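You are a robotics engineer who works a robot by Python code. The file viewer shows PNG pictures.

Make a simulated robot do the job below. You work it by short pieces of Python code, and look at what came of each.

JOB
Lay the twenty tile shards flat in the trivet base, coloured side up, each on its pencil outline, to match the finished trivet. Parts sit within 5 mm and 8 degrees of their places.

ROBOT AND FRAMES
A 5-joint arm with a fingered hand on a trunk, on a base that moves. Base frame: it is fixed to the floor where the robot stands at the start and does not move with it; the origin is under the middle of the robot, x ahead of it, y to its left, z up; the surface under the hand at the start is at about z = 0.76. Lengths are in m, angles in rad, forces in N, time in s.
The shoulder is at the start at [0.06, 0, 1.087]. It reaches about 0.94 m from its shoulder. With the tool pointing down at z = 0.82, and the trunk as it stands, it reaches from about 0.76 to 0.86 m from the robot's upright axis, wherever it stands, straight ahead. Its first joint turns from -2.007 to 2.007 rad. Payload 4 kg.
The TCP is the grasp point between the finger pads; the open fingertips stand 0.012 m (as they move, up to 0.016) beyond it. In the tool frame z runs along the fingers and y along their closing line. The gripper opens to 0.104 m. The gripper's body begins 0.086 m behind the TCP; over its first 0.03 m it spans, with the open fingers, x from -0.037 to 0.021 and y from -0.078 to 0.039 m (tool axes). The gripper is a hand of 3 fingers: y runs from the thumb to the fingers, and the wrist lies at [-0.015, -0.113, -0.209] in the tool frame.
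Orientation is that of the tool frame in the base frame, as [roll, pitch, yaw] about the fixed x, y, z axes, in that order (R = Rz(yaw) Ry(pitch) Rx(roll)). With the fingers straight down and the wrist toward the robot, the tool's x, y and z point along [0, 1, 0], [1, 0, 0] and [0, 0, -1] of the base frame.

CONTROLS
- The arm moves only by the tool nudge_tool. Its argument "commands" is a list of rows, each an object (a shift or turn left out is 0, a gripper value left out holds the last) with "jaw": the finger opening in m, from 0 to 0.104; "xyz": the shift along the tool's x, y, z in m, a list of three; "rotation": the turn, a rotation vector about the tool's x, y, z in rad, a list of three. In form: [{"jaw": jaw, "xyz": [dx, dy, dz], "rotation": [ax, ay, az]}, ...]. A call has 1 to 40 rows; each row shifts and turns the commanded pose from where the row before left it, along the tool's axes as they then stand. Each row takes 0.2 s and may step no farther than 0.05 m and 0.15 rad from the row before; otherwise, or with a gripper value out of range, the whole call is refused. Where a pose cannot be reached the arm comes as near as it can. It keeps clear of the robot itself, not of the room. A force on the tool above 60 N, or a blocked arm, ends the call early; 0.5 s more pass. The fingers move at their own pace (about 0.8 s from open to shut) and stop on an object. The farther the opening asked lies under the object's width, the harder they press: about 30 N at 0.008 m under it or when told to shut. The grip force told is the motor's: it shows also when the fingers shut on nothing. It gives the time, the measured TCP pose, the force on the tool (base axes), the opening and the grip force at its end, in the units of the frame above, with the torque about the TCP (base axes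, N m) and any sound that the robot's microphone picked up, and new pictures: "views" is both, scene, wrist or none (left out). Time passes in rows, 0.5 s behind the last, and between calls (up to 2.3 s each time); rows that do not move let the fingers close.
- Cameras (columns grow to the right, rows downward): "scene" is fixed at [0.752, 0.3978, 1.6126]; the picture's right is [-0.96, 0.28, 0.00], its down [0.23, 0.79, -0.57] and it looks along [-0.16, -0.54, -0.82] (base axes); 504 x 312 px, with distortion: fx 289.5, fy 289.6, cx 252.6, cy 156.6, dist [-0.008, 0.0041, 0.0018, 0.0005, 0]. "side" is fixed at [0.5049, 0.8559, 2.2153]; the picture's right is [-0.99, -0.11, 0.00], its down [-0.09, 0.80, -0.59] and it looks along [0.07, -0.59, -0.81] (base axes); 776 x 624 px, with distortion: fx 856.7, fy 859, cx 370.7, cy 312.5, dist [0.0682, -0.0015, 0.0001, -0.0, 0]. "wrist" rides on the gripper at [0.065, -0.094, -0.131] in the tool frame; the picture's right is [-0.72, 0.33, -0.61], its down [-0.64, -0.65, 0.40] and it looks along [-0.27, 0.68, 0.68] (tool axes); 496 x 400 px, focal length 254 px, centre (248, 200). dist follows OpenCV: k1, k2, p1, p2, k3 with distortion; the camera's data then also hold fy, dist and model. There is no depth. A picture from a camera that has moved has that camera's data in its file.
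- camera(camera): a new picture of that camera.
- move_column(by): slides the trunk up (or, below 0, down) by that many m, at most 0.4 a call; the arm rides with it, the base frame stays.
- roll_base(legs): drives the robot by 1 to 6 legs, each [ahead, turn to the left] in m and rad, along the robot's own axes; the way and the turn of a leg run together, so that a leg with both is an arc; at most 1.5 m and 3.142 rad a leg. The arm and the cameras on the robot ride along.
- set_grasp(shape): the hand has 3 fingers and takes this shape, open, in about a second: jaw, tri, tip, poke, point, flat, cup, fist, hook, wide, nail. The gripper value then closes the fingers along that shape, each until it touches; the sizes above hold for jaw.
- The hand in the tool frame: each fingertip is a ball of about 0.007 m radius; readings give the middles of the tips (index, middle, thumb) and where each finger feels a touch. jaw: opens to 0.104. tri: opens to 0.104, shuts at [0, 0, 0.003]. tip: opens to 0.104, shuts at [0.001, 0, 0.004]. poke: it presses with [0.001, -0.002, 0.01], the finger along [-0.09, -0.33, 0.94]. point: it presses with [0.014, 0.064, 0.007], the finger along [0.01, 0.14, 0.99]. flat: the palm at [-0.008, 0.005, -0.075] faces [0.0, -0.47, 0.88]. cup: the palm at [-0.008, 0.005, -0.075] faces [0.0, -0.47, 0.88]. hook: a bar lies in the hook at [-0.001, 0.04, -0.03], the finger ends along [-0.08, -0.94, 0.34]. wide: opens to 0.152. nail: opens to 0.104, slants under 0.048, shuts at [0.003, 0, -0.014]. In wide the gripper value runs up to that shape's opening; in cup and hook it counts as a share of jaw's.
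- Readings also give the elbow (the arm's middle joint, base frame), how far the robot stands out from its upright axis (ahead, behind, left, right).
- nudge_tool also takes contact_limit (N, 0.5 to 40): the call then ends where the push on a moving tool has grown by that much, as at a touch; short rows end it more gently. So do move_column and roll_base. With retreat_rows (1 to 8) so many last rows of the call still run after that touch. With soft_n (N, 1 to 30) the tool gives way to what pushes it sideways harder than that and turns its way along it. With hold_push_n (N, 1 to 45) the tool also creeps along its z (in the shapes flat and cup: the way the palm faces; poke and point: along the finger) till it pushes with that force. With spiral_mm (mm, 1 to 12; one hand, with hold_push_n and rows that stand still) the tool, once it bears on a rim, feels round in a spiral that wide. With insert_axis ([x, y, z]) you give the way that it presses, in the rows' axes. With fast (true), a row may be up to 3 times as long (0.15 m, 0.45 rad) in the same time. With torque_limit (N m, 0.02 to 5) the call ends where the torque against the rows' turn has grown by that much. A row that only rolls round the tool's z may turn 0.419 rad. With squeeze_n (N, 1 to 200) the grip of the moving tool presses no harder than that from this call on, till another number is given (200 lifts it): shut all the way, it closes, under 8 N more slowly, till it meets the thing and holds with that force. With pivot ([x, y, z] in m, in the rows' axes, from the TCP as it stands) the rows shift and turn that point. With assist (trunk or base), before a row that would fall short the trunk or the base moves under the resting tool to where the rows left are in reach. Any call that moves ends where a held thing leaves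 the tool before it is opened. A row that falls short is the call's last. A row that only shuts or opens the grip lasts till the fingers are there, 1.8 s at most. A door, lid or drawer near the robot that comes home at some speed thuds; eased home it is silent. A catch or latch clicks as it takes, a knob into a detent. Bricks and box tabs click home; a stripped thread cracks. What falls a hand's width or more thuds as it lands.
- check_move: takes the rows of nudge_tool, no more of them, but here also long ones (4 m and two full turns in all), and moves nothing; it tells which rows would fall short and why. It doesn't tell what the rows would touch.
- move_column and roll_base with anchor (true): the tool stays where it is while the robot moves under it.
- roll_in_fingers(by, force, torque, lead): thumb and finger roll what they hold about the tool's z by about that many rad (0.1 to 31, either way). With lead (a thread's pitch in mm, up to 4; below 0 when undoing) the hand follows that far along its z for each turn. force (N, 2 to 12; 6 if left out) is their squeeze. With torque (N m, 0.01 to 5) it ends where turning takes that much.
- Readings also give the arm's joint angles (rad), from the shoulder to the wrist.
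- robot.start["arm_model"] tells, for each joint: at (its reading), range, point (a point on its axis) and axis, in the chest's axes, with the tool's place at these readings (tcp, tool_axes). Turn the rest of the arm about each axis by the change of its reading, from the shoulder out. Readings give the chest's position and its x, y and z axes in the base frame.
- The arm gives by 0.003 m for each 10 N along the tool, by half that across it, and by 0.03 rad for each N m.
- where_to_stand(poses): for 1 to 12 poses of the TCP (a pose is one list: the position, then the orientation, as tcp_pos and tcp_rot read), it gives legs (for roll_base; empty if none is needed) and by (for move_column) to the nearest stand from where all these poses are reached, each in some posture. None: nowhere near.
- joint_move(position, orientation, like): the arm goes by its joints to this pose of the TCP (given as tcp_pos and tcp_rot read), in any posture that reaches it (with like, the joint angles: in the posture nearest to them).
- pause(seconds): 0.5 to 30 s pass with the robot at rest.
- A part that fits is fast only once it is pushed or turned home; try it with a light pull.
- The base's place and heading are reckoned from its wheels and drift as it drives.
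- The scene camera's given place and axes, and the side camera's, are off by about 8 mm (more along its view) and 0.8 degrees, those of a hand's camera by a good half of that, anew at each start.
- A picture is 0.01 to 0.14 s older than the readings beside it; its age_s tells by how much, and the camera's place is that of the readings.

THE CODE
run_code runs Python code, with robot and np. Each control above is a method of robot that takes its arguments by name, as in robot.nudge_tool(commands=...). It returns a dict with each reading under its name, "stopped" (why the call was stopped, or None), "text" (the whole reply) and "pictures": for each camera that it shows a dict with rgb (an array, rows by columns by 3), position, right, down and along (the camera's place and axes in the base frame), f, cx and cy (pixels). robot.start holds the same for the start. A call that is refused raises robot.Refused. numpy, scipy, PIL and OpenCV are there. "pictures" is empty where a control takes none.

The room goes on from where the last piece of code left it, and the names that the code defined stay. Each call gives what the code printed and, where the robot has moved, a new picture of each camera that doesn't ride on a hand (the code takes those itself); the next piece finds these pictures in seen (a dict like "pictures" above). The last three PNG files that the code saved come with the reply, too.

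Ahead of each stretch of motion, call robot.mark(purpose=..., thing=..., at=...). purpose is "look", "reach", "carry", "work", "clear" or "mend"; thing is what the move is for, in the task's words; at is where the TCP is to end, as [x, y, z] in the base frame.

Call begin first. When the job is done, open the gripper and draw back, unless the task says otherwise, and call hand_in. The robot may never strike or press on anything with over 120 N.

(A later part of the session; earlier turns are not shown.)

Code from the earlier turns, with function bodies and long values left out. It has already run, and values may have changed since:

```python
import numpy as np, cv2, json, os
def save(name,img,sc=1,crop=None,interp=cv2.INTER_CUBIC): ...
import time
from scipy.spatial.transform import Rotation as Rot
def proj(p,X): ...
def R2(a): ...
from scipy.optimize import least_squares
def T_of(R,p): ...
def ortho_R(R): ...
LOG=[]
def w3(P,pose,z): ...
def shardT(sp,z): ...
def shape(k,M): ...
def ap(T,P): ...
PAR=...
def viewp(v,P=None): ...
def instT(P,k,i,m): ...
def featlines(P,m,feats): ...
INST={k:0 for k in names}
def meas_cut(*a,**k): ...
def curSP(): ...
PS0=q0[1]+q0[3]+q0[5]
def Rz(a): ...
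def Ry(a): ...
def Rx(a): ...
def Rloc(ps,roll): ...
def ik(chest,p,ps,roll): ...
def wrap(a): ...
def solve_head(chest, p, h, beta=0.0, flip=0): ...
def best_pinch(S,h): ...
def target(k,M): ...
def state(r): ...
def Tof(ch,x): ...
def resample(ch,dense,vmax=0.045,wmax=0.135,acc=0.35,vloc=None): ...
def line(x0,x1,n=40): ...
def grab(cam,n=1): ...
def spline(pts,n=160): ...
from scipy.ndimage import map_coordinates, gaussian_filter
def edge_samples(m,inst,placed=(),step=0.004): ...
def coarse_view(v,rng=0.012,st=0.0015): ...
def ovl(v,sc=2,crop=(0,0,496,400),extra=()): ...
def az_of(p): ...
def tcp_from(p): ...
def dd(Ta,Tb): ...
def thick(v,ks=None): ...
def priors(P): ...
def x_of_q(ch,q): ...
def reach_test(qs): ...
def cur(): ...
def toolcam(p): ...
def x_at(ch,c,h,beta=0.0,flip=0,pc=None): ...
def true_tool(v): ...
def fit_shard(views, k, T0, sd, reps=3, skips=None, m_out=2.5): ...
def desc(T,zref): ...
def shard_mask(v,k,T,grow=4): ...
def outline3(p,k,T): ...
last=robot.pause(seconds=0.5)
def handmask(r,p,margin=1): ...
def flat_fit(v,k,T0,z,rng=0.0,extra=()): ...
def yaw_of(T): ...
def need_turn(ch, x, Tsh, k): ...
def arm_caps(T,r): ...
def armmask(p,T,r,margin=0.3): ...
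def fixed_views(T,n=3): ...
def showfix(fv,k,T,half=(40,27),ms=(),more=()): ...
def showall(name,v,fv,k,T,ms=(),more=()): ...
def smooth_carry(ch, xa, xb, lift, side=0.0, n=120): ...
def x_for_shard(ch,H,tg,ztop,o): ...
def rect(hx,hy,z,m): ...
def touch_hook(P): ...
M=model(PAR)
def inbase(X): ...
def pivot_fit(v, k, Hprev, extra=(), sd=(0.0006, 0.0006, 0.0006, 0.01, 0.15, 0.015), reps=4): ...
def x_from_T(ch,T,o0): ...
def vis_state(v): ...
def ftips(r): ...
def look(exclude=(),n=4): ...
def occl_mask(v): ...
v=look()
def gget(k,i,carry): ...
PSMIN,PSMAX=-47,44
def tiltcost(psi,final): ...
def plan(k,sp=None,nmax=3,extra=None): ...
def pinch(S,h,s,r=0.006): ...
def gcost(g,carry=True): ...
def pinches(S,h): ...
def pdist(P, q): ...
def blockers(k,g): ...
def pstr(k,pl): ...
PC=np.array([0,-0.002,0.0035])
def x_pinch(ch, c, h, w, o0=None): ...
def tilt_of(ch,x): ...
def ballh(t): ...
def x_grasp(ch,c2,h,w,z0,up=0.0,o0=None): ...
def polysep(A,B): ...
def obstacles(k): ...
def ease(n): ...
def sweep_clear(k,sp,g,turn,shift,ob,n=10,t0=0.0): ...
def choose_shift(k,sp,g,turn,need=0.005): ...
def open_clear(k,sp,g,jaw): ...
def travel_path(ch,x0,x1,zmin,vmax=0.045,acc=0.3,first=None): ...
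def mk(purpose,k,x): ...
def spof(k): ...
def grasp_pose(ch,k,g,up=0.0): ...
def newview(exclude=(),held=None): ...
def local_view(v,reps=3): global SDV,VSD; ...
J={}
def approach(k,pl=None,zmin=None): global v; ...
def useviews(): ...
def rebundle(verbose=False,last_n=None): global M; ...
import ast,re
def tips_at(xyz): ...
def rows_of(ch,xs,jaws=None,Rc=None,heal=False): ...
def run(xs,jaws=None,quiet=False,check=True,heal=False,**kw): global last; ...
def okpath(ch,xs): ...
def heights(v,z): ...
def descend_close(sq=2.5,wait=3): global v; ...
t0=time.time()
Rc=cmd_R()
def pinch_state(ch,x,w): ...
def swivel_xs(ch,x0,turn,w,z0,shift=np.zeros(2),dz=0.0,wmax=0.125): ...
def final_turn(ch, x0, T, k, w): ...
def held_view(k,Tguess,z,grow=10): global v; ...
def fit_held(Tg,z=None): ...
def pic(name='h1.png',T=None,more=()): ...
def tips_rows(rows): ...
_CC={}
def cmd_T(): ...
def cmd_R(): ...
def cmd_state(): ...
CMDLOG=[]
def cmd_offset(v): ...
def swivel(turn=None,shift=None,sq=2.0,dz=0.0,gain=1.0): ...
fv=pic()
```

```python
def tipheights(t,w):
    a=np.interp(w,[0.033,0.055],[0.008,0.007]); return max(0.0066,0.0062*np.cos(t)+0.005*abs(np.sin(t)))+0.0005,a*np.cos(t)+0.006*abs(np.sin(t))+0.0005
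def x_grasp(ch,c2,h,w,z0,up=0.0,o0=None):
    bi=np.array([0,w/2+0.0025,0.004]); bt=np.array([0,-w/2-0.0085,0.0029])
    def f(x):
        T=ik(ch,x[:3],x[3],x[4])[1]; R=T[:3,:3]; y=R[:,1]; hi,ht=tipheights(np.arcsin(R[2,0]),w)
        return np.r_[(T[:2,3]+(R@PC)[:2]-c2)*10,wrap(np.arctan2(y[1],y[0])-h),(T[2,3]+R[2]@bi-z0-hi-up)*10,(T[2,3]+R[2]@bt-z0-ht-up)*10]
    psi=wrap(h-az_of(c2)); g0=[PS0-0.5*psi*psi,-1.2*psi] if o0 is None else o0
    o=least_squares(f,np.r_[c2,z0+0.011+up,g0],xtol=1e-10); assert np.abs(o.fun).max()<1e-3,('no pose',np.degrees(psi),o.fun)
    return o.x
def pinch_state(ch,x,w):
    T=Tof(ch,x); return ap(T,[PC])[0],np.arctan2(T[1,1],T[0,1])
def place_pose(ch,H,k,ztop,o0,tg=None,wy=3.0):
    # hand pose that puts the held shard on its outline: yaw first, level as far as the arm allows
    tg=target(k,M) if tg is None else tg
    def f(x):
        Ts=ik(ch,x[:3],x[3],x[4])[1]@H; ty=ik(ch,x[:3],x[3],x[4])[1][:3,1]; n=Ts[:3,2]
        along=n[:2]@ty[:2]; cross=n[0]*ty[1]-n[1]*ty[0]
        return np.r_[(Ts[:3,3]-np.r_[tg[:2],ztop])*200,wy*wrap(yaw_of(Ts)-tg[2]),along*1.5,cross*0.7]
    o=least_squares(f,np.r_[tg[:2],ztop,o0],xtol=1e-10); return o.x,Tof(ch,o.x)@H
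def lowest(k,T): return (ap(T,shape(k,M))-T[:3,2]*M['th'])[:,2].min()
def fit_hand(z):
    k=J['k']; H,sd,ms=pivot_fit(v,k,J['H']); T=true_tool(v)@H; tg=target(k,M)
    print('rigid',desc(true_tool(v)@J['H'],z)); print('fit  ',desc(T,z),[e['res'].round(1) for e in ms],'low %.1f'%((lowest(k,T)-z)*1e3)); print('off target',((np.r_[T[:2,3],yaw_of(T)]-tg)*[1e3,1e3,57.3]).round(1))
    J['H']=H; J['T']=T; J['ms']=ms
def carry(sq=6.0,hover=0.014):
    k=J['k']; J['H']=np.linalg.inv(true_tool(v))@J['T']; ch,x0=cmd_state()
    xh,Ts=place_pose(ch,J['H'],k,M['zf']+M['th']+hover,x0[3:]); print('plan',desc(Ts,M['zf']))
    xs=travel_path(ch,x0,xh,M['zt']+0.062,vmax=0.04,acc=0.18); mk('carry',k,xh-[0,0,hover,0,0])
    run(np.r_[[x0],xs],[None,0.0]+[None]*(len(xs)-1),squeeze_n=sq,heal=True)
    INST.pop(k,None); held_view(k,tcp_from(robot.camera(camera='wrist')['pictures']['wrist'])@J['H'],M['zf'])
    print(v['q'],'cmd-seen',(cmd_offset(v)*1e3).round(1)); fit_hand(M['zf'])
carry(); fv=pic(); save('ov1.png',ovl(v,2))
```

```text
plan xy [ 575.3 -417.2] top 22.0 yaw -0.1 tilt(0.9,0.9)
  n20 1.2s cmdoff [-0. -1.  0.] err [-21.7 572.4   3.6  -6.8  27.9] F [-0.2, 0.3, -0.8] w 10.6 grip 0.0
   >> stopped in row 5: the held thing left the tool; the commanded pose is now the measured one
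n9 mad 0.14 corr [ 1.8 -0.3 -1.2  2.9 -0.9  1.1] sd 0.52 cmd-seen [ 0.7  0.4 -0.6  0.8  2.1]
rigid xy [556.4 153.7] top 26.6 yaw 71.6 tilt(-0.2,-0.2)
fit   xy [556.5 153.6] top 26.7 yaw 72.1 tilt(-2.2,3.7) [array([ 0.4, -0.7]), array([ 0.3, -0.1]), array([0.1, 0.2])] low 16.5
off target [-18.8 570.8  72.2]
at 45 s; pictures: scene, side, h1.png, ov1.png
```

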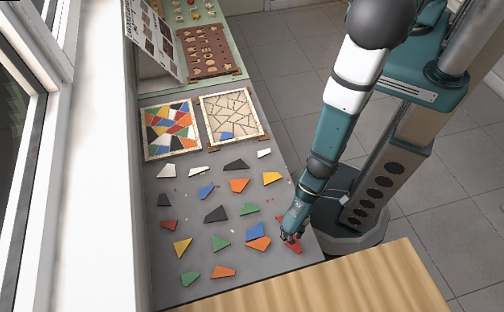

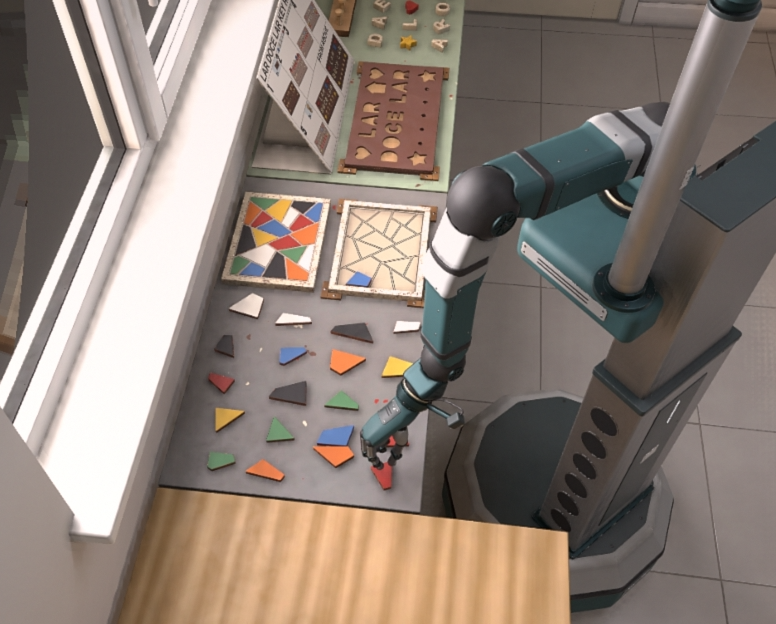

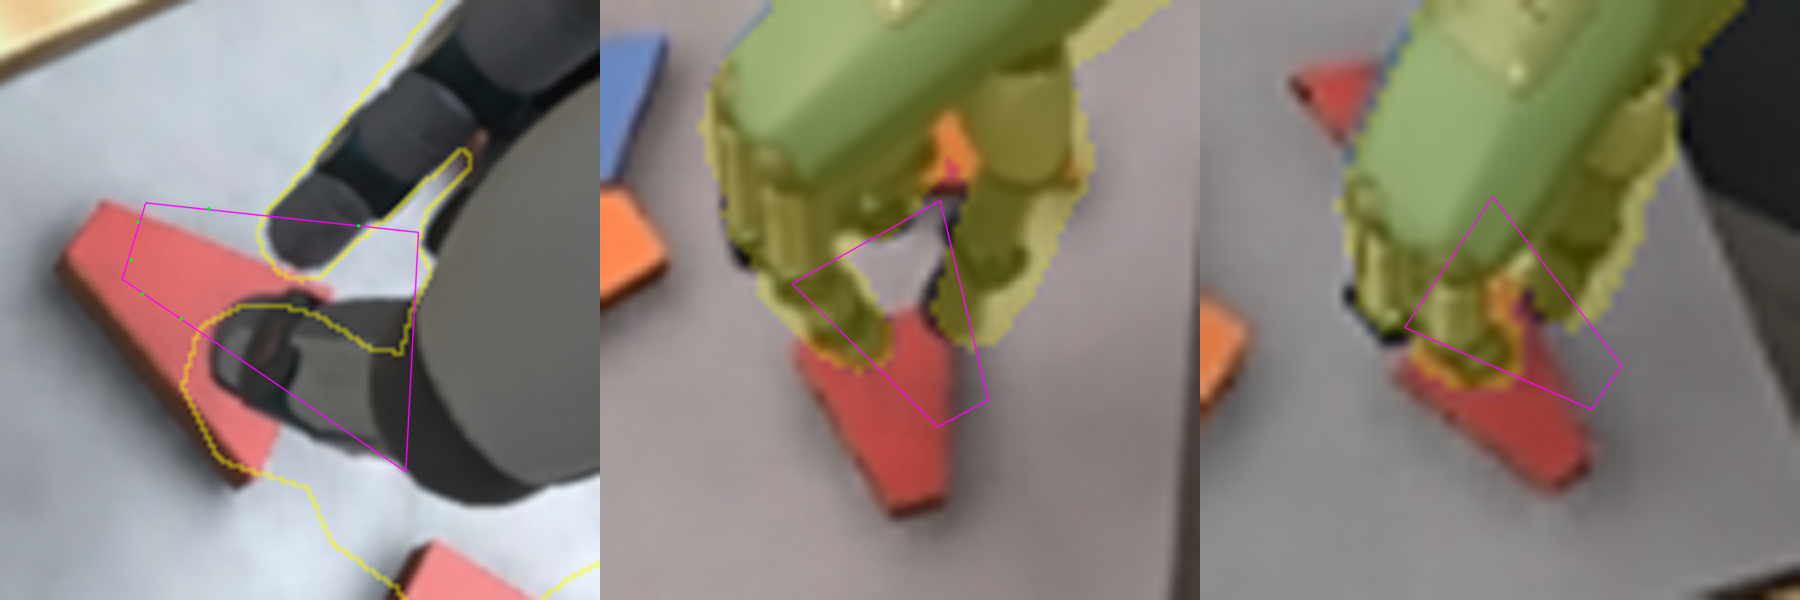

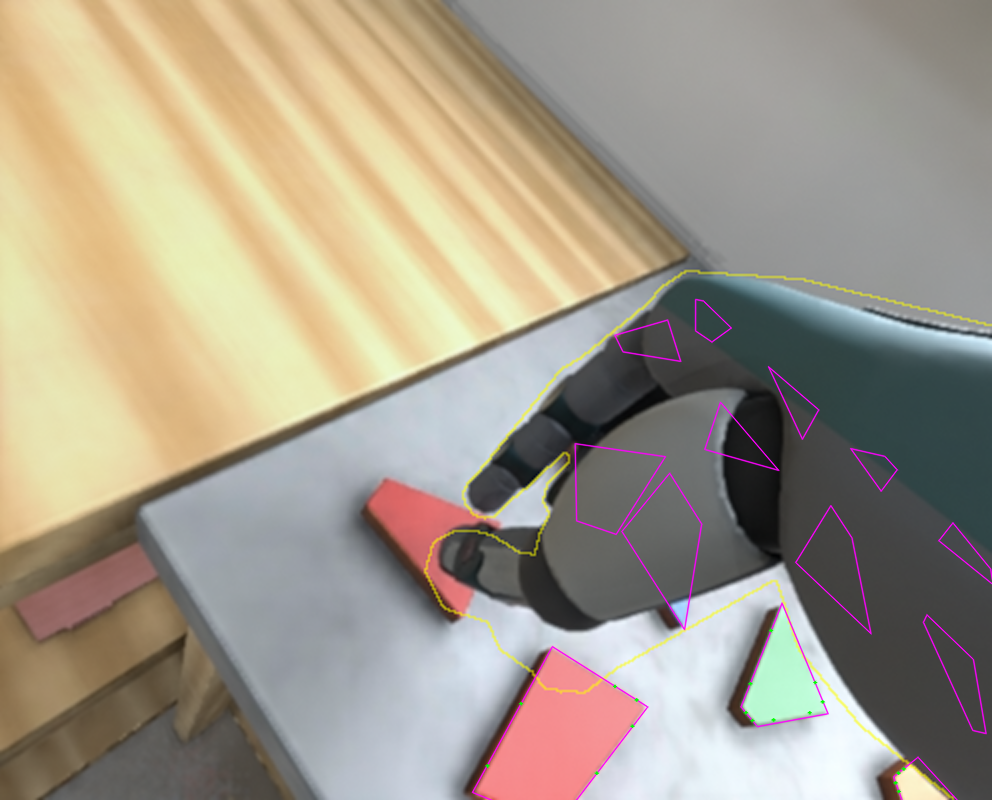

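```python
def coarse_shard(views,k,sp0,z,rng=0.015,rrng=0.5,st=0.0015,rst=0.05):
    S=shape(k,M); pts=[];nr=[]
    for i in range(len(S)):
        a,b=S[i-1],S[i]; n=max(2,int(np.linalg.norm(b-a)/0.003)); t=(np.arange(n)+0.5)/n; pts.append(a+t[:,None]*(b-a)); d=(b-a)/np.linalg.norm(b-a); nr.append(np.repeat([[d[1],-d[0]]],n,0))
    pts=np.vstack(pts); nr=np.vstack(nr); maps=[]
    for p,mask,_ in views:
        I=gaussian_filter(p['rgb'],(0.6,0.6,0)); R_,G_,B_=I[...,0],I[...,1],I[...,2]; Y=I.mean(2)+10
        f={'R':(R_-np.maximum(G_,B_))/Y+0*Y,'G':(G_-np.maximum(R_,B_))/Y*2,'B':(B_-R_)/Y,'Y':(np.minimum(R_,G_)-B_)/Y,'O':(R_-B_)/Y,'W':Y/150,'K':-Y/150}[k[0]]
        if k[0] in 'ROY': f=f*np.clip(Y/np.percentile(Y,40),0,1)
        maps.append((p,mask.astype(np.float32),f))
    gx,gy=np.meshgrid(np.arange(-rng,rng+1e-6,st),np.arange(-rng,rng+1e-6,st)); D=np.c_[gx.ravel(),gy.ravel(),0*gx.ravel()]; best=(-1e9,None)
    for a in np.arange(-rrng,rrng+1e-6,rst):
        ps=np.r_[sp0[:2],sp0[2]+a]; Xi=w3(pts-nr*0.0018,ps,z)[None]+D[:,None]; Xo=w3(pts+nr*0.0018,ps,z)[None]+D[:,None]; sc=0
        for p,mk_,f in maps:
            ui=proj(p,Xi)[...,::-1].transpose(2,0,1); uo=proj(p,Xo)[...,::-1].transpose(2,0,1)
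            ok=(map_coordinates(mk_,ui,order=0,cval=1)<0.5)&(map_coordinates(mk_,uo,order=0,cval=1)<0.5)
            sc=sc+(np.clip(map_coordinates(f,ui,order=1)-map_coordinates(f,uo,order=1),-0.4,0.4)*ok).sum(1)
        i=sc.argmax()
        if sc[i]>best[0]: best=(sc[i],np.r_[sp0[:2]+D[i,:2],ps[2]])
    return best[1]
def relocate(k,sp0,z=None,fv=None,inst=None,**kw):
    z=M['zt'] if z is None else z
    fv=fixed_views(true_tool(v)) if fv is None else fv; vs=[(viewp(v),v['mask'],0.85)]+fv
    sp=coarse_shard(vs,k,sp0,z+M['th'],**kw); T,sd,ms=flat_fit(v,k,shardT(sp,0),z+M['th'],extra=fv)
    i=1
    while 's:%s:%d'%(k,i) in PAR: i+=1
    i=i if inst is None else inst
    PAR['s:%s:%d'%(k,i)]=np.r_[T[:2,3],yaw_of(T)]; INST[k]=i; J['T']=T; J['ms']=ms; print(k,desc(T,z),(sd*1e3).round(1),[(e['vi'],e['res'].round(1)) for e in ms]); return fv
v['mask']=v['mask']&~shard_mask(v,'R2',shardT([0.555,0.165,1.1],M['zt']+0.008),0)|v['mask']
fv=relocate('R2',np.array([0.555,0.165,np.radians(62)]))
showall('h1.png',v,fv,'R2',J['T'],J['ms'])
print(LOG[-1][1]['text']); print(LOG[-1][0][:7].round(4))
```

```text
R2 xy [558.5 162. ] top 8.0 yaw 57.3 tilt(0.0,0.0) [0.1 0.1 0.  0.1 0.1 4. ] [(0, array([0.3, 0.6])), (0, array([ 0.1, -0.1])), (0, array([-0.2, -0.1])), (1, array([-0.3, -0.3])), (1, array([-0.4, -0.5])), (1, array([0.3, 0.2])), (1, array([ 0.1, -0. ])), (2, array([-0.1,  0. ])), (2, array([0.1, 0.2]))]
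time_s: 44.4
tcp_pos: [0.5565, 0.1574, 0.801]
tcp_rot: [3.117, -0.212, 1.992]
wrist_force: [-0.2, 0.3, -0.8]
ft_torque: [0.0, -0.02, -0.01]
gripper_width: 0.0106
gripper_force: 0.0
shape: tip
fingertips: [[0.0002, 0.0126, 0.0035], [-0.0076, -0.0045, -0.0478], [0.0003, -0.014, 0.0024]]
joint angles: [-1.468, 1.293, 0.0, 1.848, 0.0, -0.698, 0.337]
elbow: [0.44, 0.0295, 1.3549]
joints allow a turn about the tool's z of: [0.0, 0.0]
trunk travel left (down, up): [-0.811, 0.179]
robot x, y, heading: [0.1378, -0.1389, -0.783]
stands out: [0.286, 0.286, 0.542, 0.326]
chest position: [0.1403, -0.1364, 1.2985]
chest axes: [[0.7086, -0.7057, 0.0008], [0.7057, 0.7086, -0.0013], [0.0004, 0.0015, 1.0]]
stopped in row 5: the held thing left the tool; the commanded pose is now the measured one
[[0.5544 0.1672 0.7723 2.441  0.3386]
 [0.5544 0.1672 0.7723 2.441  0.3386]
 [0.5544 0.1669 0.7831 2.441  0.3386]
 [0.5547 0.1603 0.8013 2.441  0.3386]
 [0.5557 0.1357 0.8138 2.4412 0.3377]
 [0.5571 0.1005 0.82   2.4417 0.3358]
 [0.5587 0.0611 0.8234 2.4423 0.3335]]
at 45 s; pictures: h1.png
```

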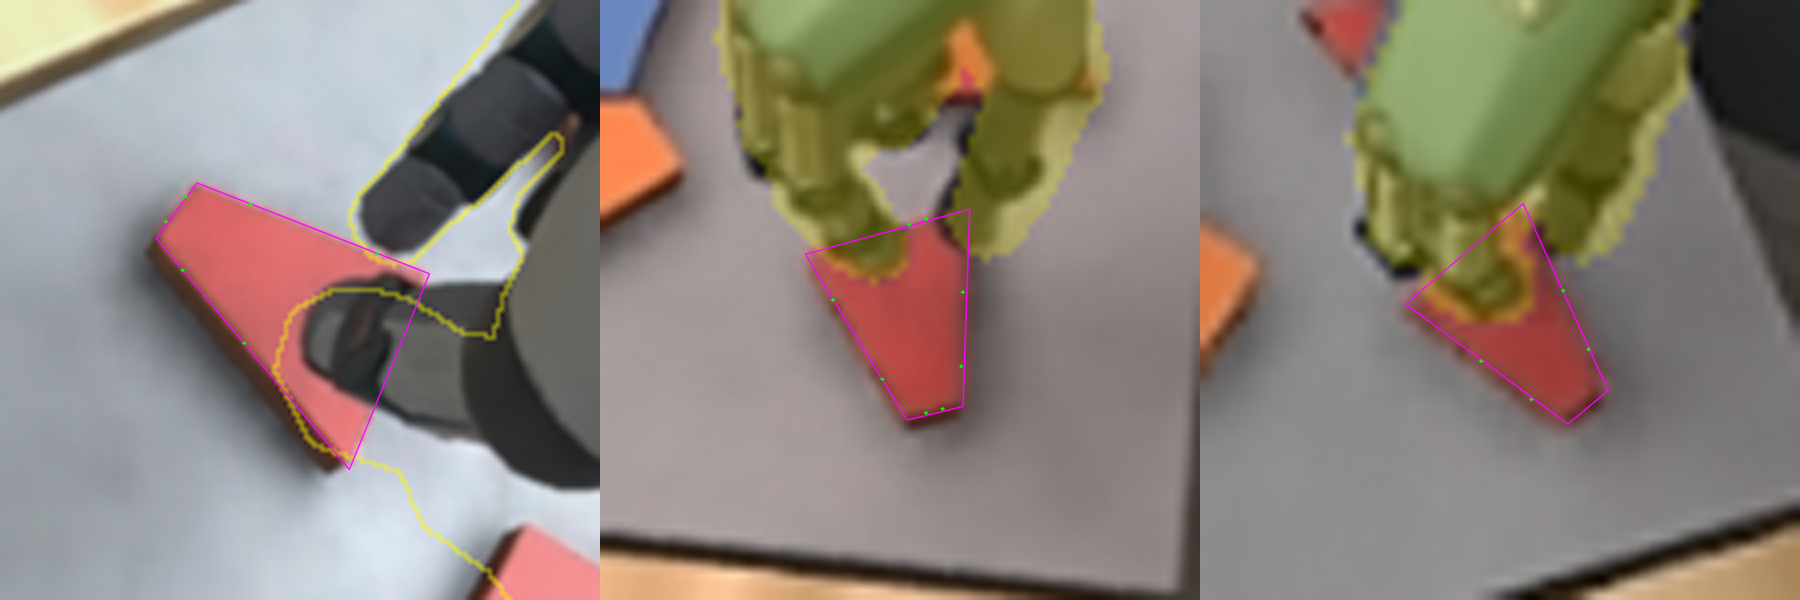

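```python
def touch_close(xs_pre,xg,sq=2.5,wait=3,jaws=None):
    # ends with a slow last stretch down to a touch, then shuts
    xs=list(xs_pre)+[xg+[0,0,z,0,0] for z in (0.0015,0.0,-0.0012,-0.0024)]; n=len(xs)
    jw=([None]*n if jaws is None else list(jaws)+[None]*(n-len(jaws)))
    return run(np.array(xs+[xs[-1]]*(1+wait)),jw+[0.0]+[None]*wait,squeeze_n=sq,contact_limit=1.2,retreat_rows=1+wait)
def in_tool(k,T):
    # slant of the two pinched edges as the fingers now meet them
    Tt=true_tool(v); c=ap(Tt,[PC])[0]; h=np.arctan2(Tt[1,1],Tt[0,1])-yaw_of(T); q=(c[:2]-T[:2,3])@R2(yaw_of(T)); g=pinch(shape(k,M),h,q@[-np.sin(h),np.cos(h)])
    return 'slant %s off %.1f w %.1f%s'%(np.degrees(g['ob']).round(0),g['off']*1e3,g['w']*1e3,' V'*sum(g['vert']))
def after_close(T0,xg):
    k=J['k']; held_view(k,T0,M['zt'])
    print(v['q'],'cmd-plan',((cmd_state()[1]-xg)*1e3).round(1),'cmd-seen',(cmd_offset(v)*1e3).round(1),'balls',heights(v,M['zt']))
    T,sd,ms=flat_fit(v,k,T0,M['zt']+M['th']); print('was',desc(T0,M['zt'])); print('now',desc(T,M['zt']),[e['res'].round(1) for e in ms],in_tool(k,T)); J['T']=T; J['ms']=ms
def descend_close(sq=2.5,wait=3):
    k,g=J['k'],J['g']; ch,x0=cmd_state(); xg=grasp_pose(ch,k,g)+BIAS
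    xm=np.r_[xg[:2],x0[2]-0.004,xg[3:]]
    touch_close([x0,xm,(xm+xg)/2],xg,sq,wait); after_close(instT(PAR,k,INST[k],M),xg)
BIAS=np.array([0.0002,-0.0003,0,0,0])
pl=plan('R2')[0]; print(pstr('R2',pl)); st=pl[1][0]; g=gget('R2',st['i'],True); J.update(k='R2',pl=pl,st=st,g=g)
ch,x0=cmd_state(); xg=grasp_pose(ch,'R2',g); xh=xg+[0,0,0.011,0,0]
mk('mend','R2',xg)
xs=np.array([x0,x0*0.85+xh*0.15,x0*0.45+xh*0.55,x0*0.1+xh*0.9,xh])
run(xs,[None,g['w']+0.005,None,None,None],heal=True)
v=newview(); print(v['q'],'cmd-seen',(cmd_offset(v)*1e3).round(1))
descend_close(); fv=pic()
```

```text
17 [psi -23> -7 ob 17/17 w 30 off 0.2] [['W2'], ['O2']]
  n4 1.4s cmdoff [ 1.  1. -1.] err [-0.4  0.8 -0.5  4.5 -1.2] F [-1.0, -0.5, 0.4] w 31.1 grip 0.1
n12 mad 0.20 corr [-0.8  0.   0.7  1.   2.7 -0. ] sd 0.17 cmd-seen [-0.7 -0.8  1.2 -1.1  5. ]
  n10 3.0s cmdoff [-1. -1.  1.] err [ 0.3 -0.8  3.3  3.8 -5. ] F [0.5, -0.6, -0.2] w 27.0 grip 2.3
   >> mean force: [0.17, -0.01, 0.4]
   >> touch: [[-0.0016, 0.0154, 0.0041], -, [-0.0021, -0.0151, 0.0039]]
   >> a touch in row 6; it went on from row 7
n7 mad 0.06 corr [ 0.1 -1.7  0.3 -2.4  2.1  5.3] sd 0.33 cmd-plan [-0.2 -0.2  0.5  0.1 -0.1] cmd-seen [ 0.1 -0.8  0.6 -4.4  2.7] balls [7.4 9.7]
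was xy [558.5 162. ] top 8.0 yaw 57.3 tilt(0.0,0.0)
now xy [558.1 161.7] top 8.0 yaw 59.2 tilt(-0.0,0.0) [array([0.1, 0.2]), array([ 0.1, -0.1]), array([0.1, 0.2])] slant [ 19. -13.] off 0.3 w 30.1
at 49 s; pictures: scene, side, h1.png
```

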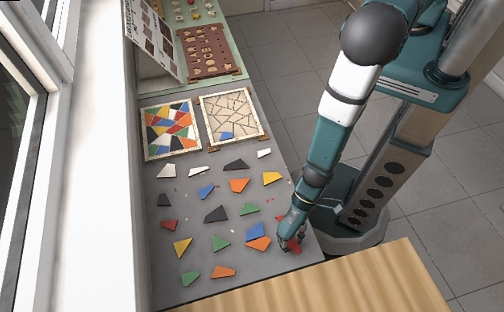

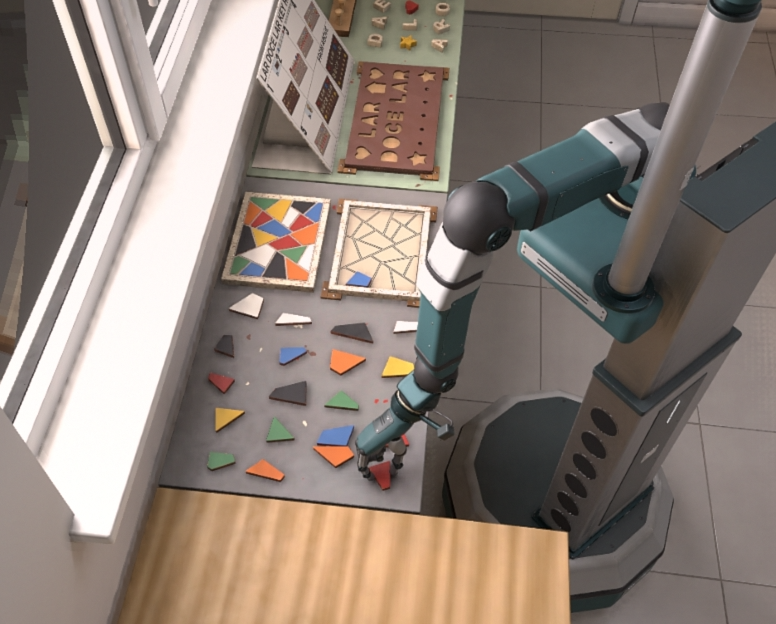

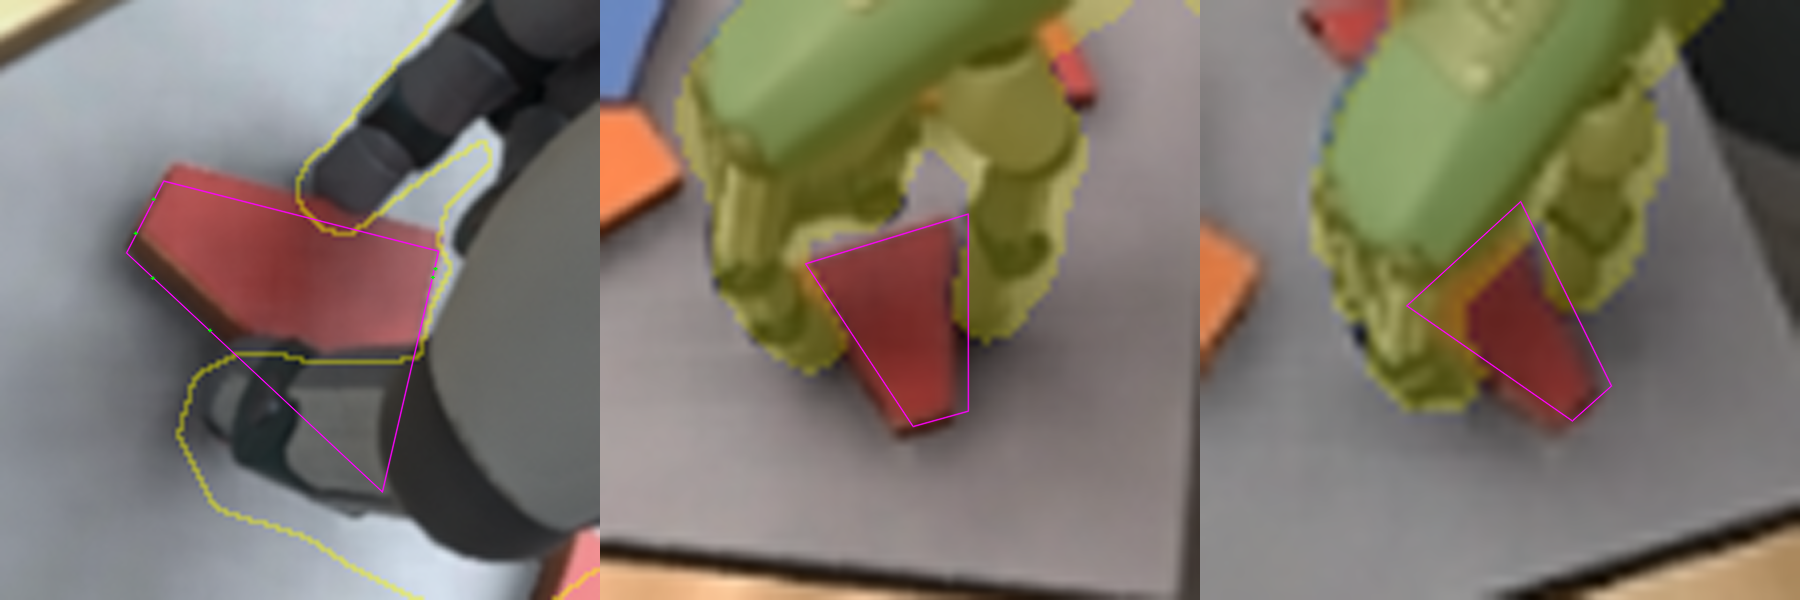

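```python
def robust_flat(k,T0,z,rng=0.008,rrng=0.3,usefix=True):
    fv=fixed_views(true_tool(v)) if usefix else []
    sp=coarse_shard([(viewp(v),v['mask'],0.85)]+fv,k,np.r_[T0[:2,3],yaw_of(T0)],z+M['th'],rng=rng,rrng=rrng,st=0.001,rst=0.035)
    return flat_fit(v,k,shardT(sp,0),z+M['th'])+(fv,)
def after_close(T0,xg):
    k=J['k']; held_view(k,T0,M['zt'])
    print(v['q'],'cmd-plan',((cmd_state()[1]-xg)*1e3).round(1),'cmd-seen',(cmd_offset(v)*1e3).round(1),'balls',heights(v,M['zt']))
    T,sd,ms,fv=robust_flat(k,T0,M['zt']); print('was',desc(T0,M['zt'])); print('now',desc(T,M['zt']),[e['res'].round(1) for e in ms],in_tool(k,T)); J['T']=T; J['ms']=ms
def fit_held(Tg,z=None):
    k=J['k']; z=M['zt'] if z is None else z
    T,sd,ms2,fv=robust_flat(k,Tg,z)
    T1,sd,ms=fit_shard([(viewp(v),v['mask'],0.85)],k,T,[0.004,0.004,0.002,0.1,0.1,0.1],reps=4)
    print('expect',desc(Tg,z)); print('free  ',desc(T1,z),[e['res'].round(1) for e in ms]); print('flat  ',desc(T,z),[e['res'].round(1) for e in ms2],in_tool(k,T)); J['T']=T; J['Tfree']=T1; J['ms']=ms2
fit_held(instT(PAR,'R2',INST['R2'],M)); fv=pic()
Tt=true_tool(v); tch=np.array([t for t in last['touch'] if not isinstance(t,str) and t is not None]); print(last['touch'])
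X=ap(Tt,tch); S=ap(J['T'],shape('R2',M))[:,:2]; print('touch to edge',[round(pdist(S,x[:2])*1e3,1) for x in X],'height',((X[:,2]-M['zt'])*1e3).round(1),last['fingertips'])
```

```text
expect xy [558.5 162. ] top 8.0 yaw 57.3 tilt(0.0,0.0)
free   xy [561.3 163.6] top 8.8 yaw 59.5 tilt(1.4,1.6) [array([-0.3,  0.2]), array([ 0.1, -0.1]), array([-0.1,  0.2])]
flat   xy [561.9 163.1] top 8.0 yaw 59.9 tilt(0.0,0.0) [array([-0.1,  0.2]), array([ 0.2, -0.2]), array([0.1, 0.1]), array([-0.2,  0.2])] slant [ 20. -12.] off 0.2 w 30.1
[[-0.0016, 0.0154, 0.0041], None, [-0.0021, -0.0151, 0.0039]]
touch to edge [np.float64(-1.3), np.float64(1.3)] height [7.2 8. ] [[0.0004, 0.0213, 0.004], [-0.0081, -0.0041, -0.0514], [0.0001, -0.0213, 0.0024]]
at 49 s; pictures: h1.png
```

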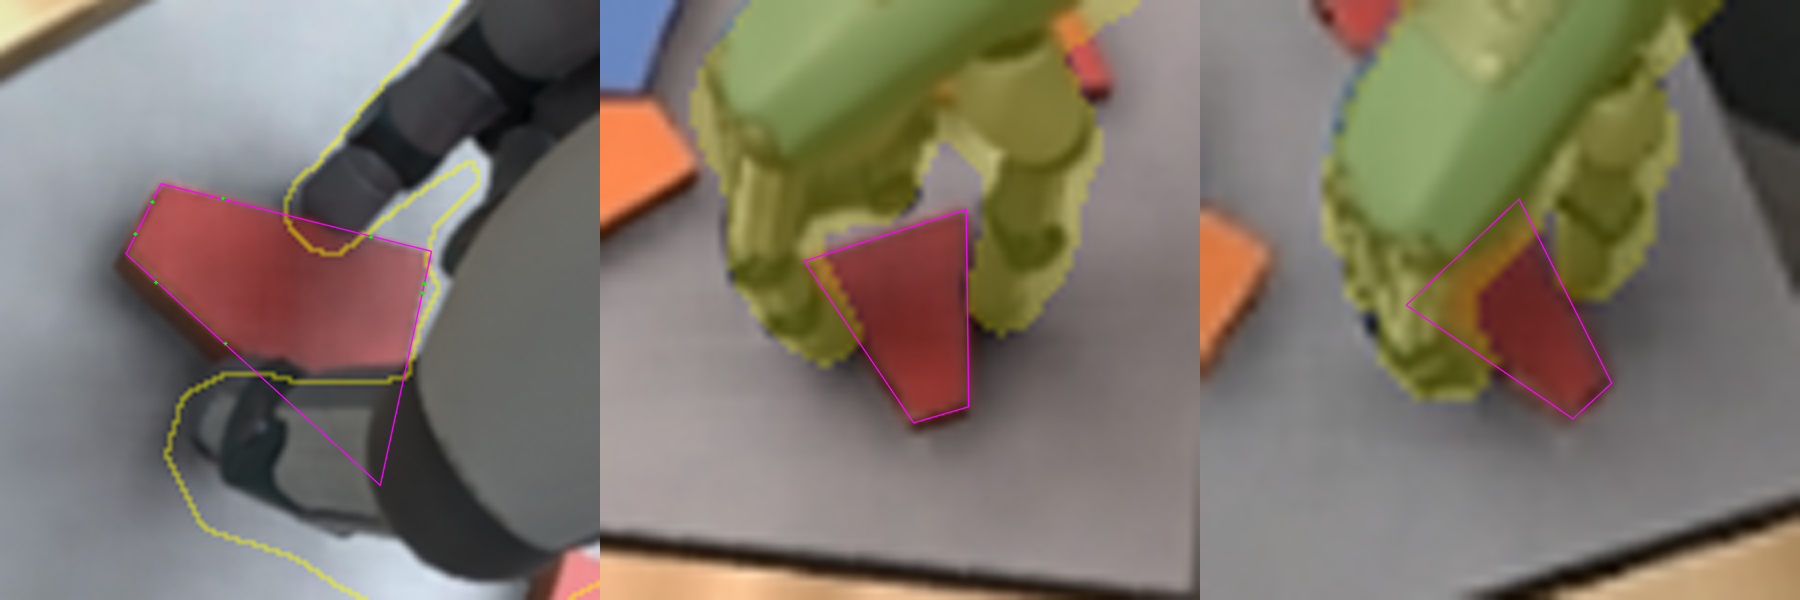

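```python
PC=np.array([0,-0.0005,0.0035])
J['st']=dict(J['st'],a=0,b=14)
swivel(sq=2.5)
J['H']=np.linalg.inv(true_tool(v))@J['T']
ch,x0=cmd_state(); mk('carry','R2',x0+[0,0,0.005,0,0])
run(np.array([x0,x0+[0,0,0.002,0,0],x0+[0,0,0.005,0,0]]))
held_view('R2',true_tool(v)@J['H'],M['zt']); fit_hand(M['zt']); print(in_tool('R2',J['T'])); fv=pic()
```

```text
turn 13.3 shift [0. 0.] psi end -10
  n4 1.3s cmdoff [-1. -1.  1.] err [-0.7 -1.  -0.7  0.5 -3.1] F [-0.2, 0.3, 0.3] w 27.0 grip 2.1
   >> touch: [[-0.001, 0.0169, 0.0048], -, [-0.0007, -0.015, 0.0047]]
n7 mad 0.12 corr [ 0.1 -0.7 -0.8  3.5 -0.1  3.3] sd 0.49 balls [6.5 8.5] cmd-seen [ 0.4 -0.6  0.4  1.8  2.2]
expect xy [562.1 163.6] top 8.0 yaw 73.1 tilt(0.0,0.0)
free   xy [562.1 164.4] top 7.0 yaw 70.8 tilt(0.3,4.1) [array([-0.3,  0.2]), array([ 0.2, -0.1]), array([-0.3,  0.2]), array([-0.3,  0.5])]
flat   xy [561.7 164. ] top 8.0 yaw 72.7 tilt(0.0,0.0) [array([-0.1,  0.7]), array([ 0.2, -0.4]), array([0.3, 0.1]), array([-1.1, -0.1])] slant [ 19. -13.] off -0.4 w 30.5
still needs 0.6
  n2 0.7s cmdoff [ 0.  0. -0.] err [-1.  -0.4 -1.1  0.5  1.9] F [0.8, 0.7, -1.5] w 27.0 grip 2.6
   >> touch: [[-0.0019, 0.0161, 0.0049], -, [-0.001, -0.0151, 0.004]]
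rigid xy [561.3 163.8] top 12.8 yaw 72.6 tilt(0.1,-0.1)
fit   xy [561.2 163.5] top 12.4 yaw 73.0 tilt(-3.4,6.3) [array([-0.1,  0.1]), array([ 0.2, -0.2]), array([-0.1, -0. ]), array([-0.4,  0.2])] low 0.8
off target [-14.1 580.7  73.1]
slant [ 19. -13.] off -0.2 w 30.4
at 51 s; pictures: scene, side, h1.png
```

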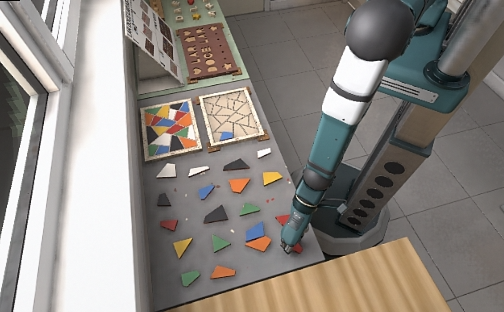

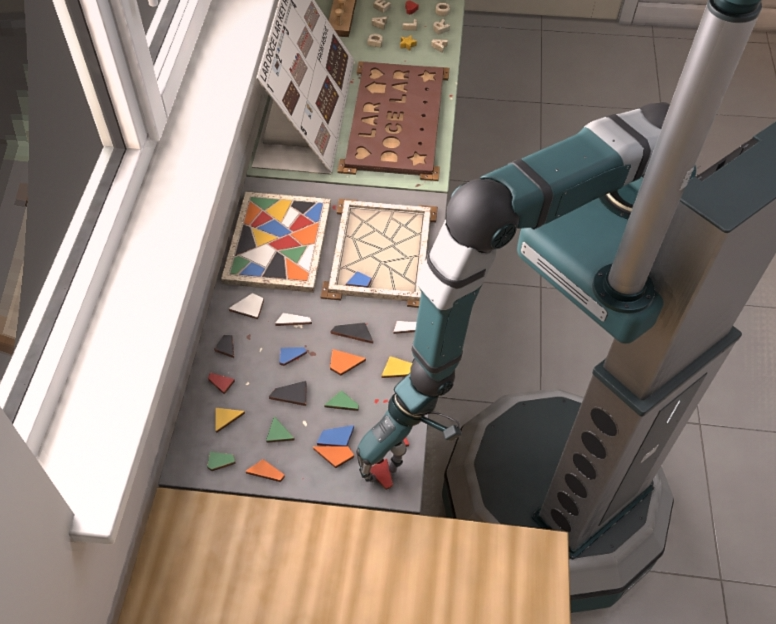

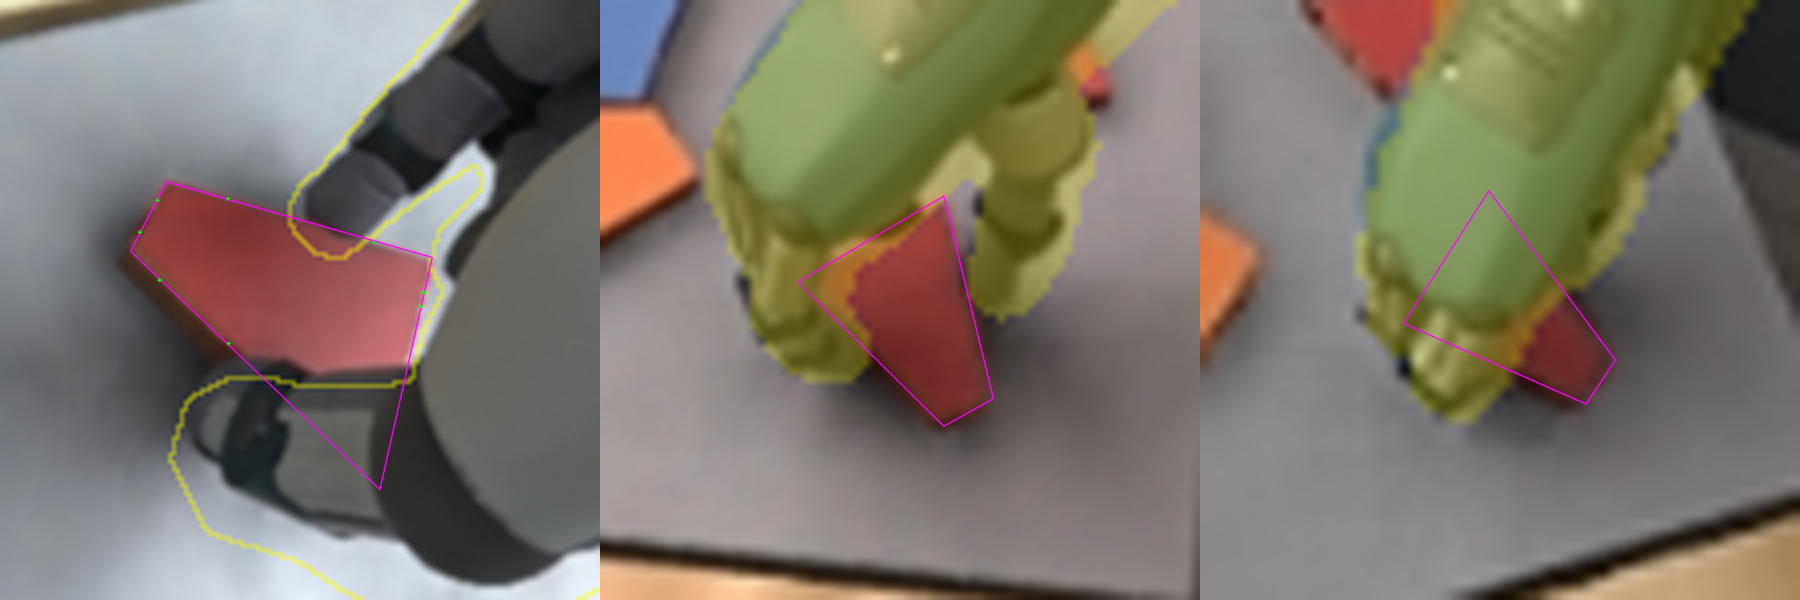

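```python
def carry(hover=0.014,setH=True,zmin=0.058):
    k=J['k']
    if setH: J['H']=np.linalg.inv(true_tool(v))@J['T']
    ch,x0=cmd_state()
    xh,Ts=place_pose(ch,J['H'],k,M['zf']+M['th']+hover,x0[3:]); print('plan',desc(Ts,M['zf']))
    xs=travel_path(ch,x0,xh,M['zt']+zmin,vmax=0.04,acc=0.12); mk('carry',k,xh-[0,0,hover,0,0])
    r=run(xs,heal=True); assert r['stopped'] is None,r['stopped']
    INST.pop(k,None); held_view(k,tcp_from(robot.camera(camera='wrist')['pictures']['wrist'])@J['H'],M['zf'])
    print(v['q'],'cmd-seen',(cmd_offset(v)*1e3).round(1)); fit_hand(M['zf'])
def place_pose(ch,H,k,ztop,o0,tg=None,wy=3.0):
    tg=target(k,M) if tg is None else tg
    def f(x):
        Tt=ik(ch,x[:3],x[3],x[4])[1]; Ts=Tt@H; ty=Tt[:3,1]; n=Ts[:3,2]
        along=n[:2]@ty[:2]; cross=n[0]*ty[1]-n[1]*ty[0]
        return np.r_[(Ts[:3,3]-np.r_[tg[:2],ztop])*200,wy*wrap(yaw_of(Ts)-tg[2]),along*1.5,cross*0.25]
    o=least_squares(f,np.r_[tg[:2],ztop,o0],xtol=1e-10); return o.x,Tof(ch,o.x)@H
carry(setH=False); print(in_tool('R2',J['T'])); fv=pic(); save('ov1.png',ovl(v,2))
```

```text
plan xy [ 575.3 -417.2] top 22.0 yaw -0.1 tilt(4.8,5.7)
  n21 4.6s cmdoff [ 0.  0. -0.] err [ 0.6  0.5 -1.1  0.8  4.3] F [-0.2, 0.2, -0.4] w 27.1 grip 2.1
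   >> touch: [[-0.0009, 0.0163, 0.0037], -, [-0.002, -0.0165, 0.003]]
n40 mad 0.15 corr [-0.2 -0.2 -0.6  0.8 -0.4 -0.1] sd 0.09 cmd-seen [ 0.5 -1.2  0.4 -3.2 -0.3]
rigid xy [ 574.6 -416. ] top 21.4 yaw -0.0 tilt(4.9,5.6)
fit   xy [ 574.6 -416.6] top 21.3 yaw -0.9 tilt(7.1,5.9) [array([0. , 0.1]), array([ 0.1, -0.3]), array([-0.1, -0. ])] low 8.5
off target [-0.7  0.6 -0.8]
slant [ 18. -14.] off 0.2 w 30.1
at 55 s; pictures: scene, side, h1.png, ov1.png
```

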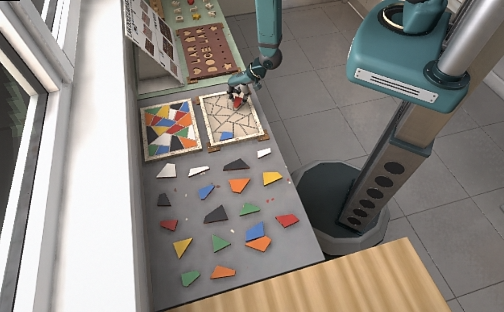

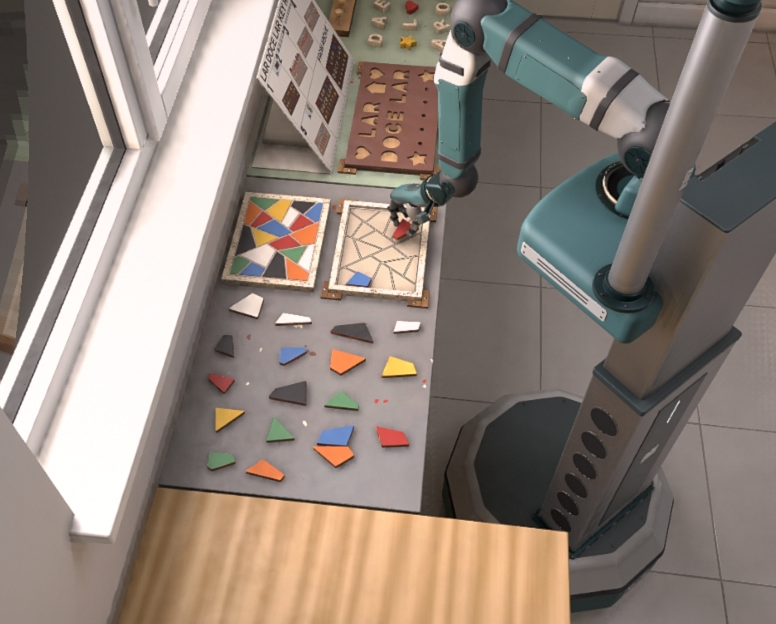

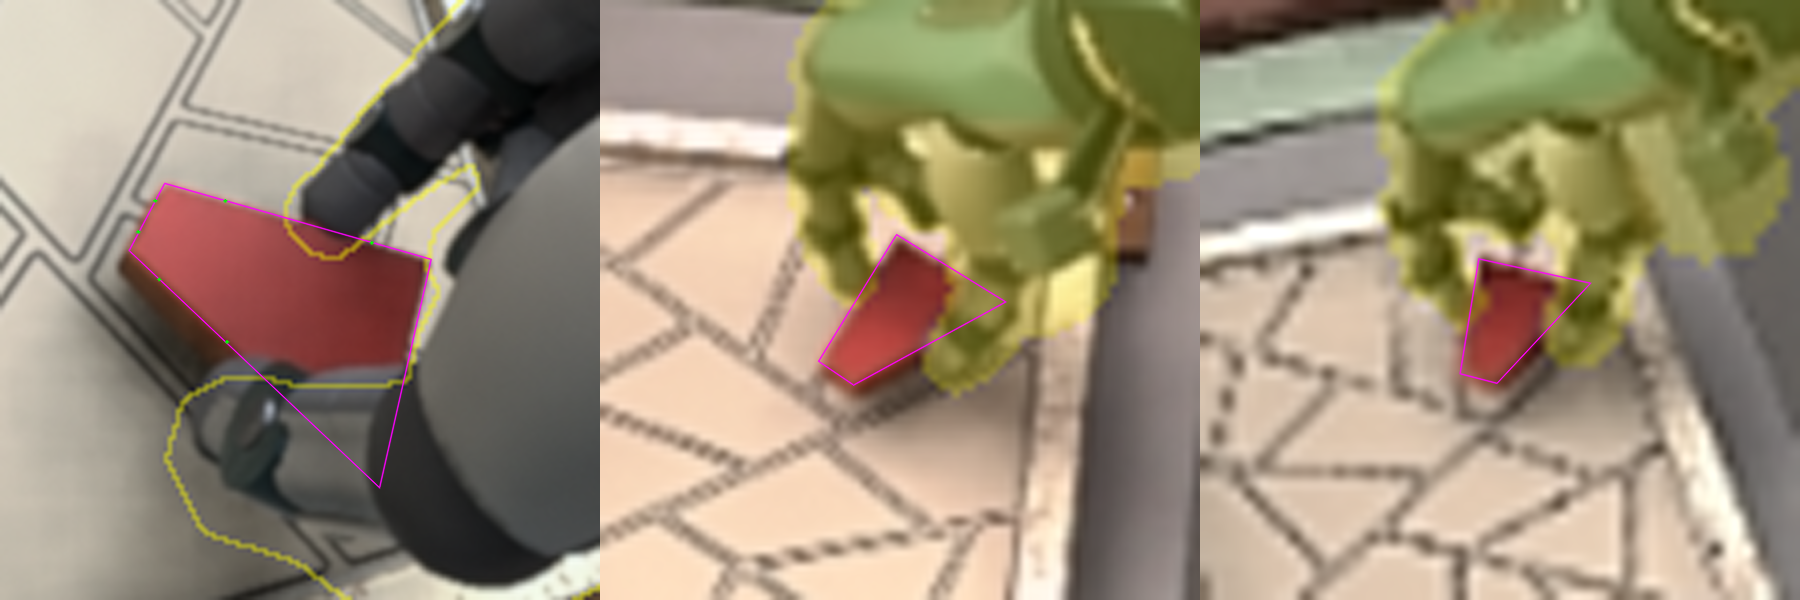

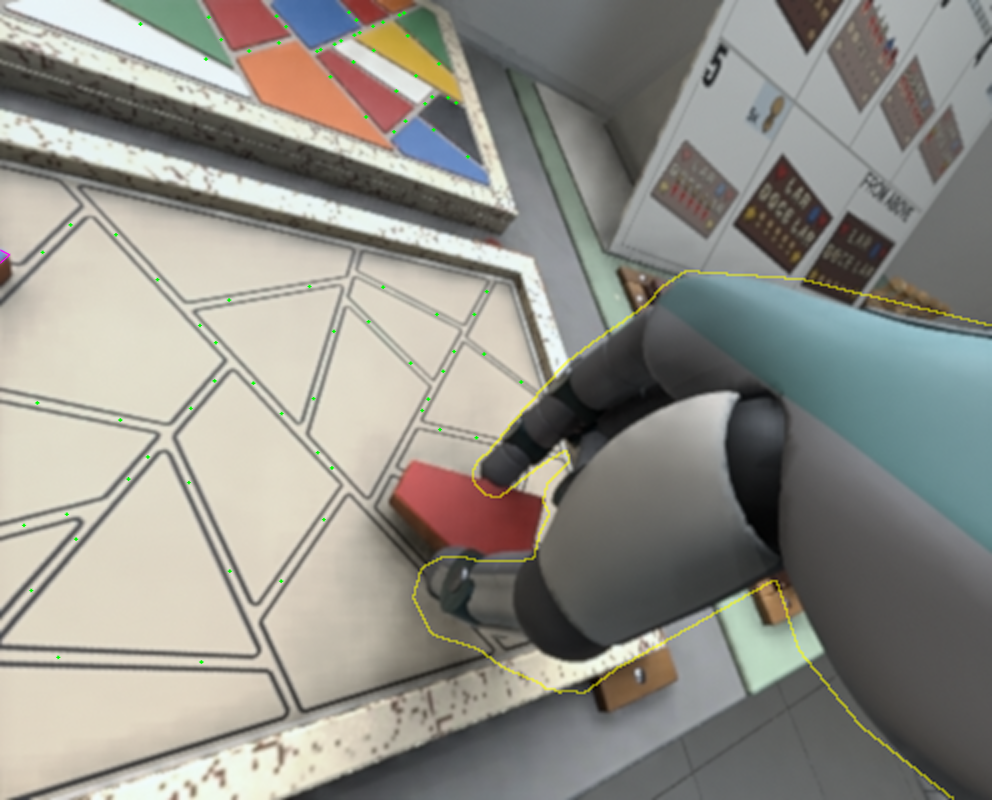

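```python
def bias():
    D=np.array([d for _,_,d in CMDLOG[-12:]]); return 0.5*np.median(D,0)+0.5*D[-1]
def level_H(H,ch,x):
    # the shard swung about the pinch line until it is as level as it gets
    Tt=Tof(ch,x); Ts=Tt@H; y=Tt[:3,1]; n=Ts[:3,2]; u=np.cross(y,[0,0,1.]); u/=np.linalg.norm(u); w_=np.cross(u,y); a=-np.arctan2(n@u,n@w_)
    R=Rot.from_rotvec(np.array([0,a,0])).as_matrix(); c=np.array([0,0,0.004]); H2=T_of(R,c-R@c)@H
    if abs((Tt@H2)[:3,2]@u)>1e-3: R=R.T; H2=T_of(R,c-R@c)@H
    return H2
def offt(k,T): return ((np.r_[T[:2,3],wrap(yaw_of(T))]-target(k,M))*[1e3,1e3,57.3]).round(1)
def set_down():
    k=J['k']; ch,xc=cmd_state(); xv=vis_state(v)[1]; H=level_H(np.linalg.inv(Tof(ch,xv))@J['T'],ch,xv); b=bias()
    xp,Ts=place_pose(ch,H,k,M['zf']+M['th'],xv[3:]); xp=xp+b; print('plan',desc(Ts,M['zf']),'move',((xp-xc)*1e3).round(1))
    xs=[xc,np.r_[xp[:2],xc[2]-0.004,xp[3:]]]+[xp+[0,0,z,0,0] for z in (0.005,0.002,0.0005,-0.0007,-0.002)]
    run(np.array(xs),contact_limit=1.2)
    Tg=Tof(ch,xp-b)@H; held_view(k,Tg,M['zf']); print(v['q'],'cmd-plan',((cmd_state()[1]-xp)*1e3).round(1),'cmd-seen',(cmd_offset(v)*1e3).round(1),'balls',heights(v,M['zf']))
    T,sd,ms=flat_fit(v,k,Tg,M['zf']+M['th']); T1,_,ms1=fit_shard([(viewp(v),v['mask'],0.85)],k,T,[0.004,0.004,0.002,0.1,0.1,0.1],reps=4)
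    print('free',desc(T1,M['zf'])); print('flat',desc(T,M['zf']),[e['res'].round(1) for e in ms],'off target',offt(k,T)); J['T']=T; J['ms']=ms
set_down(); fv=pic(more=[('R2',shardT(target('R2',M),M['zf']+M['th']))])
```

```text
plan xy [ 575.3 -417.2] top 8.0 yaw -0.1 tilt(0.2,0.3) move [  0.7  -0.3 -13.  -26.1 -15.1]
  n6 1.8s cmdoff [ 0.  0. -0.] err [0.9 0.4 2.2 3.2 3.2] F [0.2, -0.6, 1.5] w 25.3 grip 2.2
   >> touch: [[-0.001, 0.0153, 0.0036], -, [-0.0004, -0.0141, 0.0042]]
   >> stopped in row 6: the force on the tool changed by as much as was asked; the commanded pose now lies on the row's line, as far along as the tool got
n38 mad 0.25 corr [-1.2  0.1  0.5 -2.3  5.   0.9] sd 0.10 cmd-plan [ 0.1  0.1 -0.4  0.6  0.2] cmd-seen [-0.5 -2.2  1.1 -0.6 -4.3] balls [6.9 7.4]
free xy [ 577.4 -416.8] top 5.5 yaw -2.6 tilt(3.3,2.9)
flat xy [ 576.1 -415.4] top 8.0 yaw -0.4 tilt(0.0,-0.0) [array([-0.1,  0.6]), array([-0. , -0.3]), array([0.2, 0. ]), array([-0. , -0.3])] off target [ 0.8  1.8 -0.3]
at 57 s; pictures: scene, side, h1.png
```

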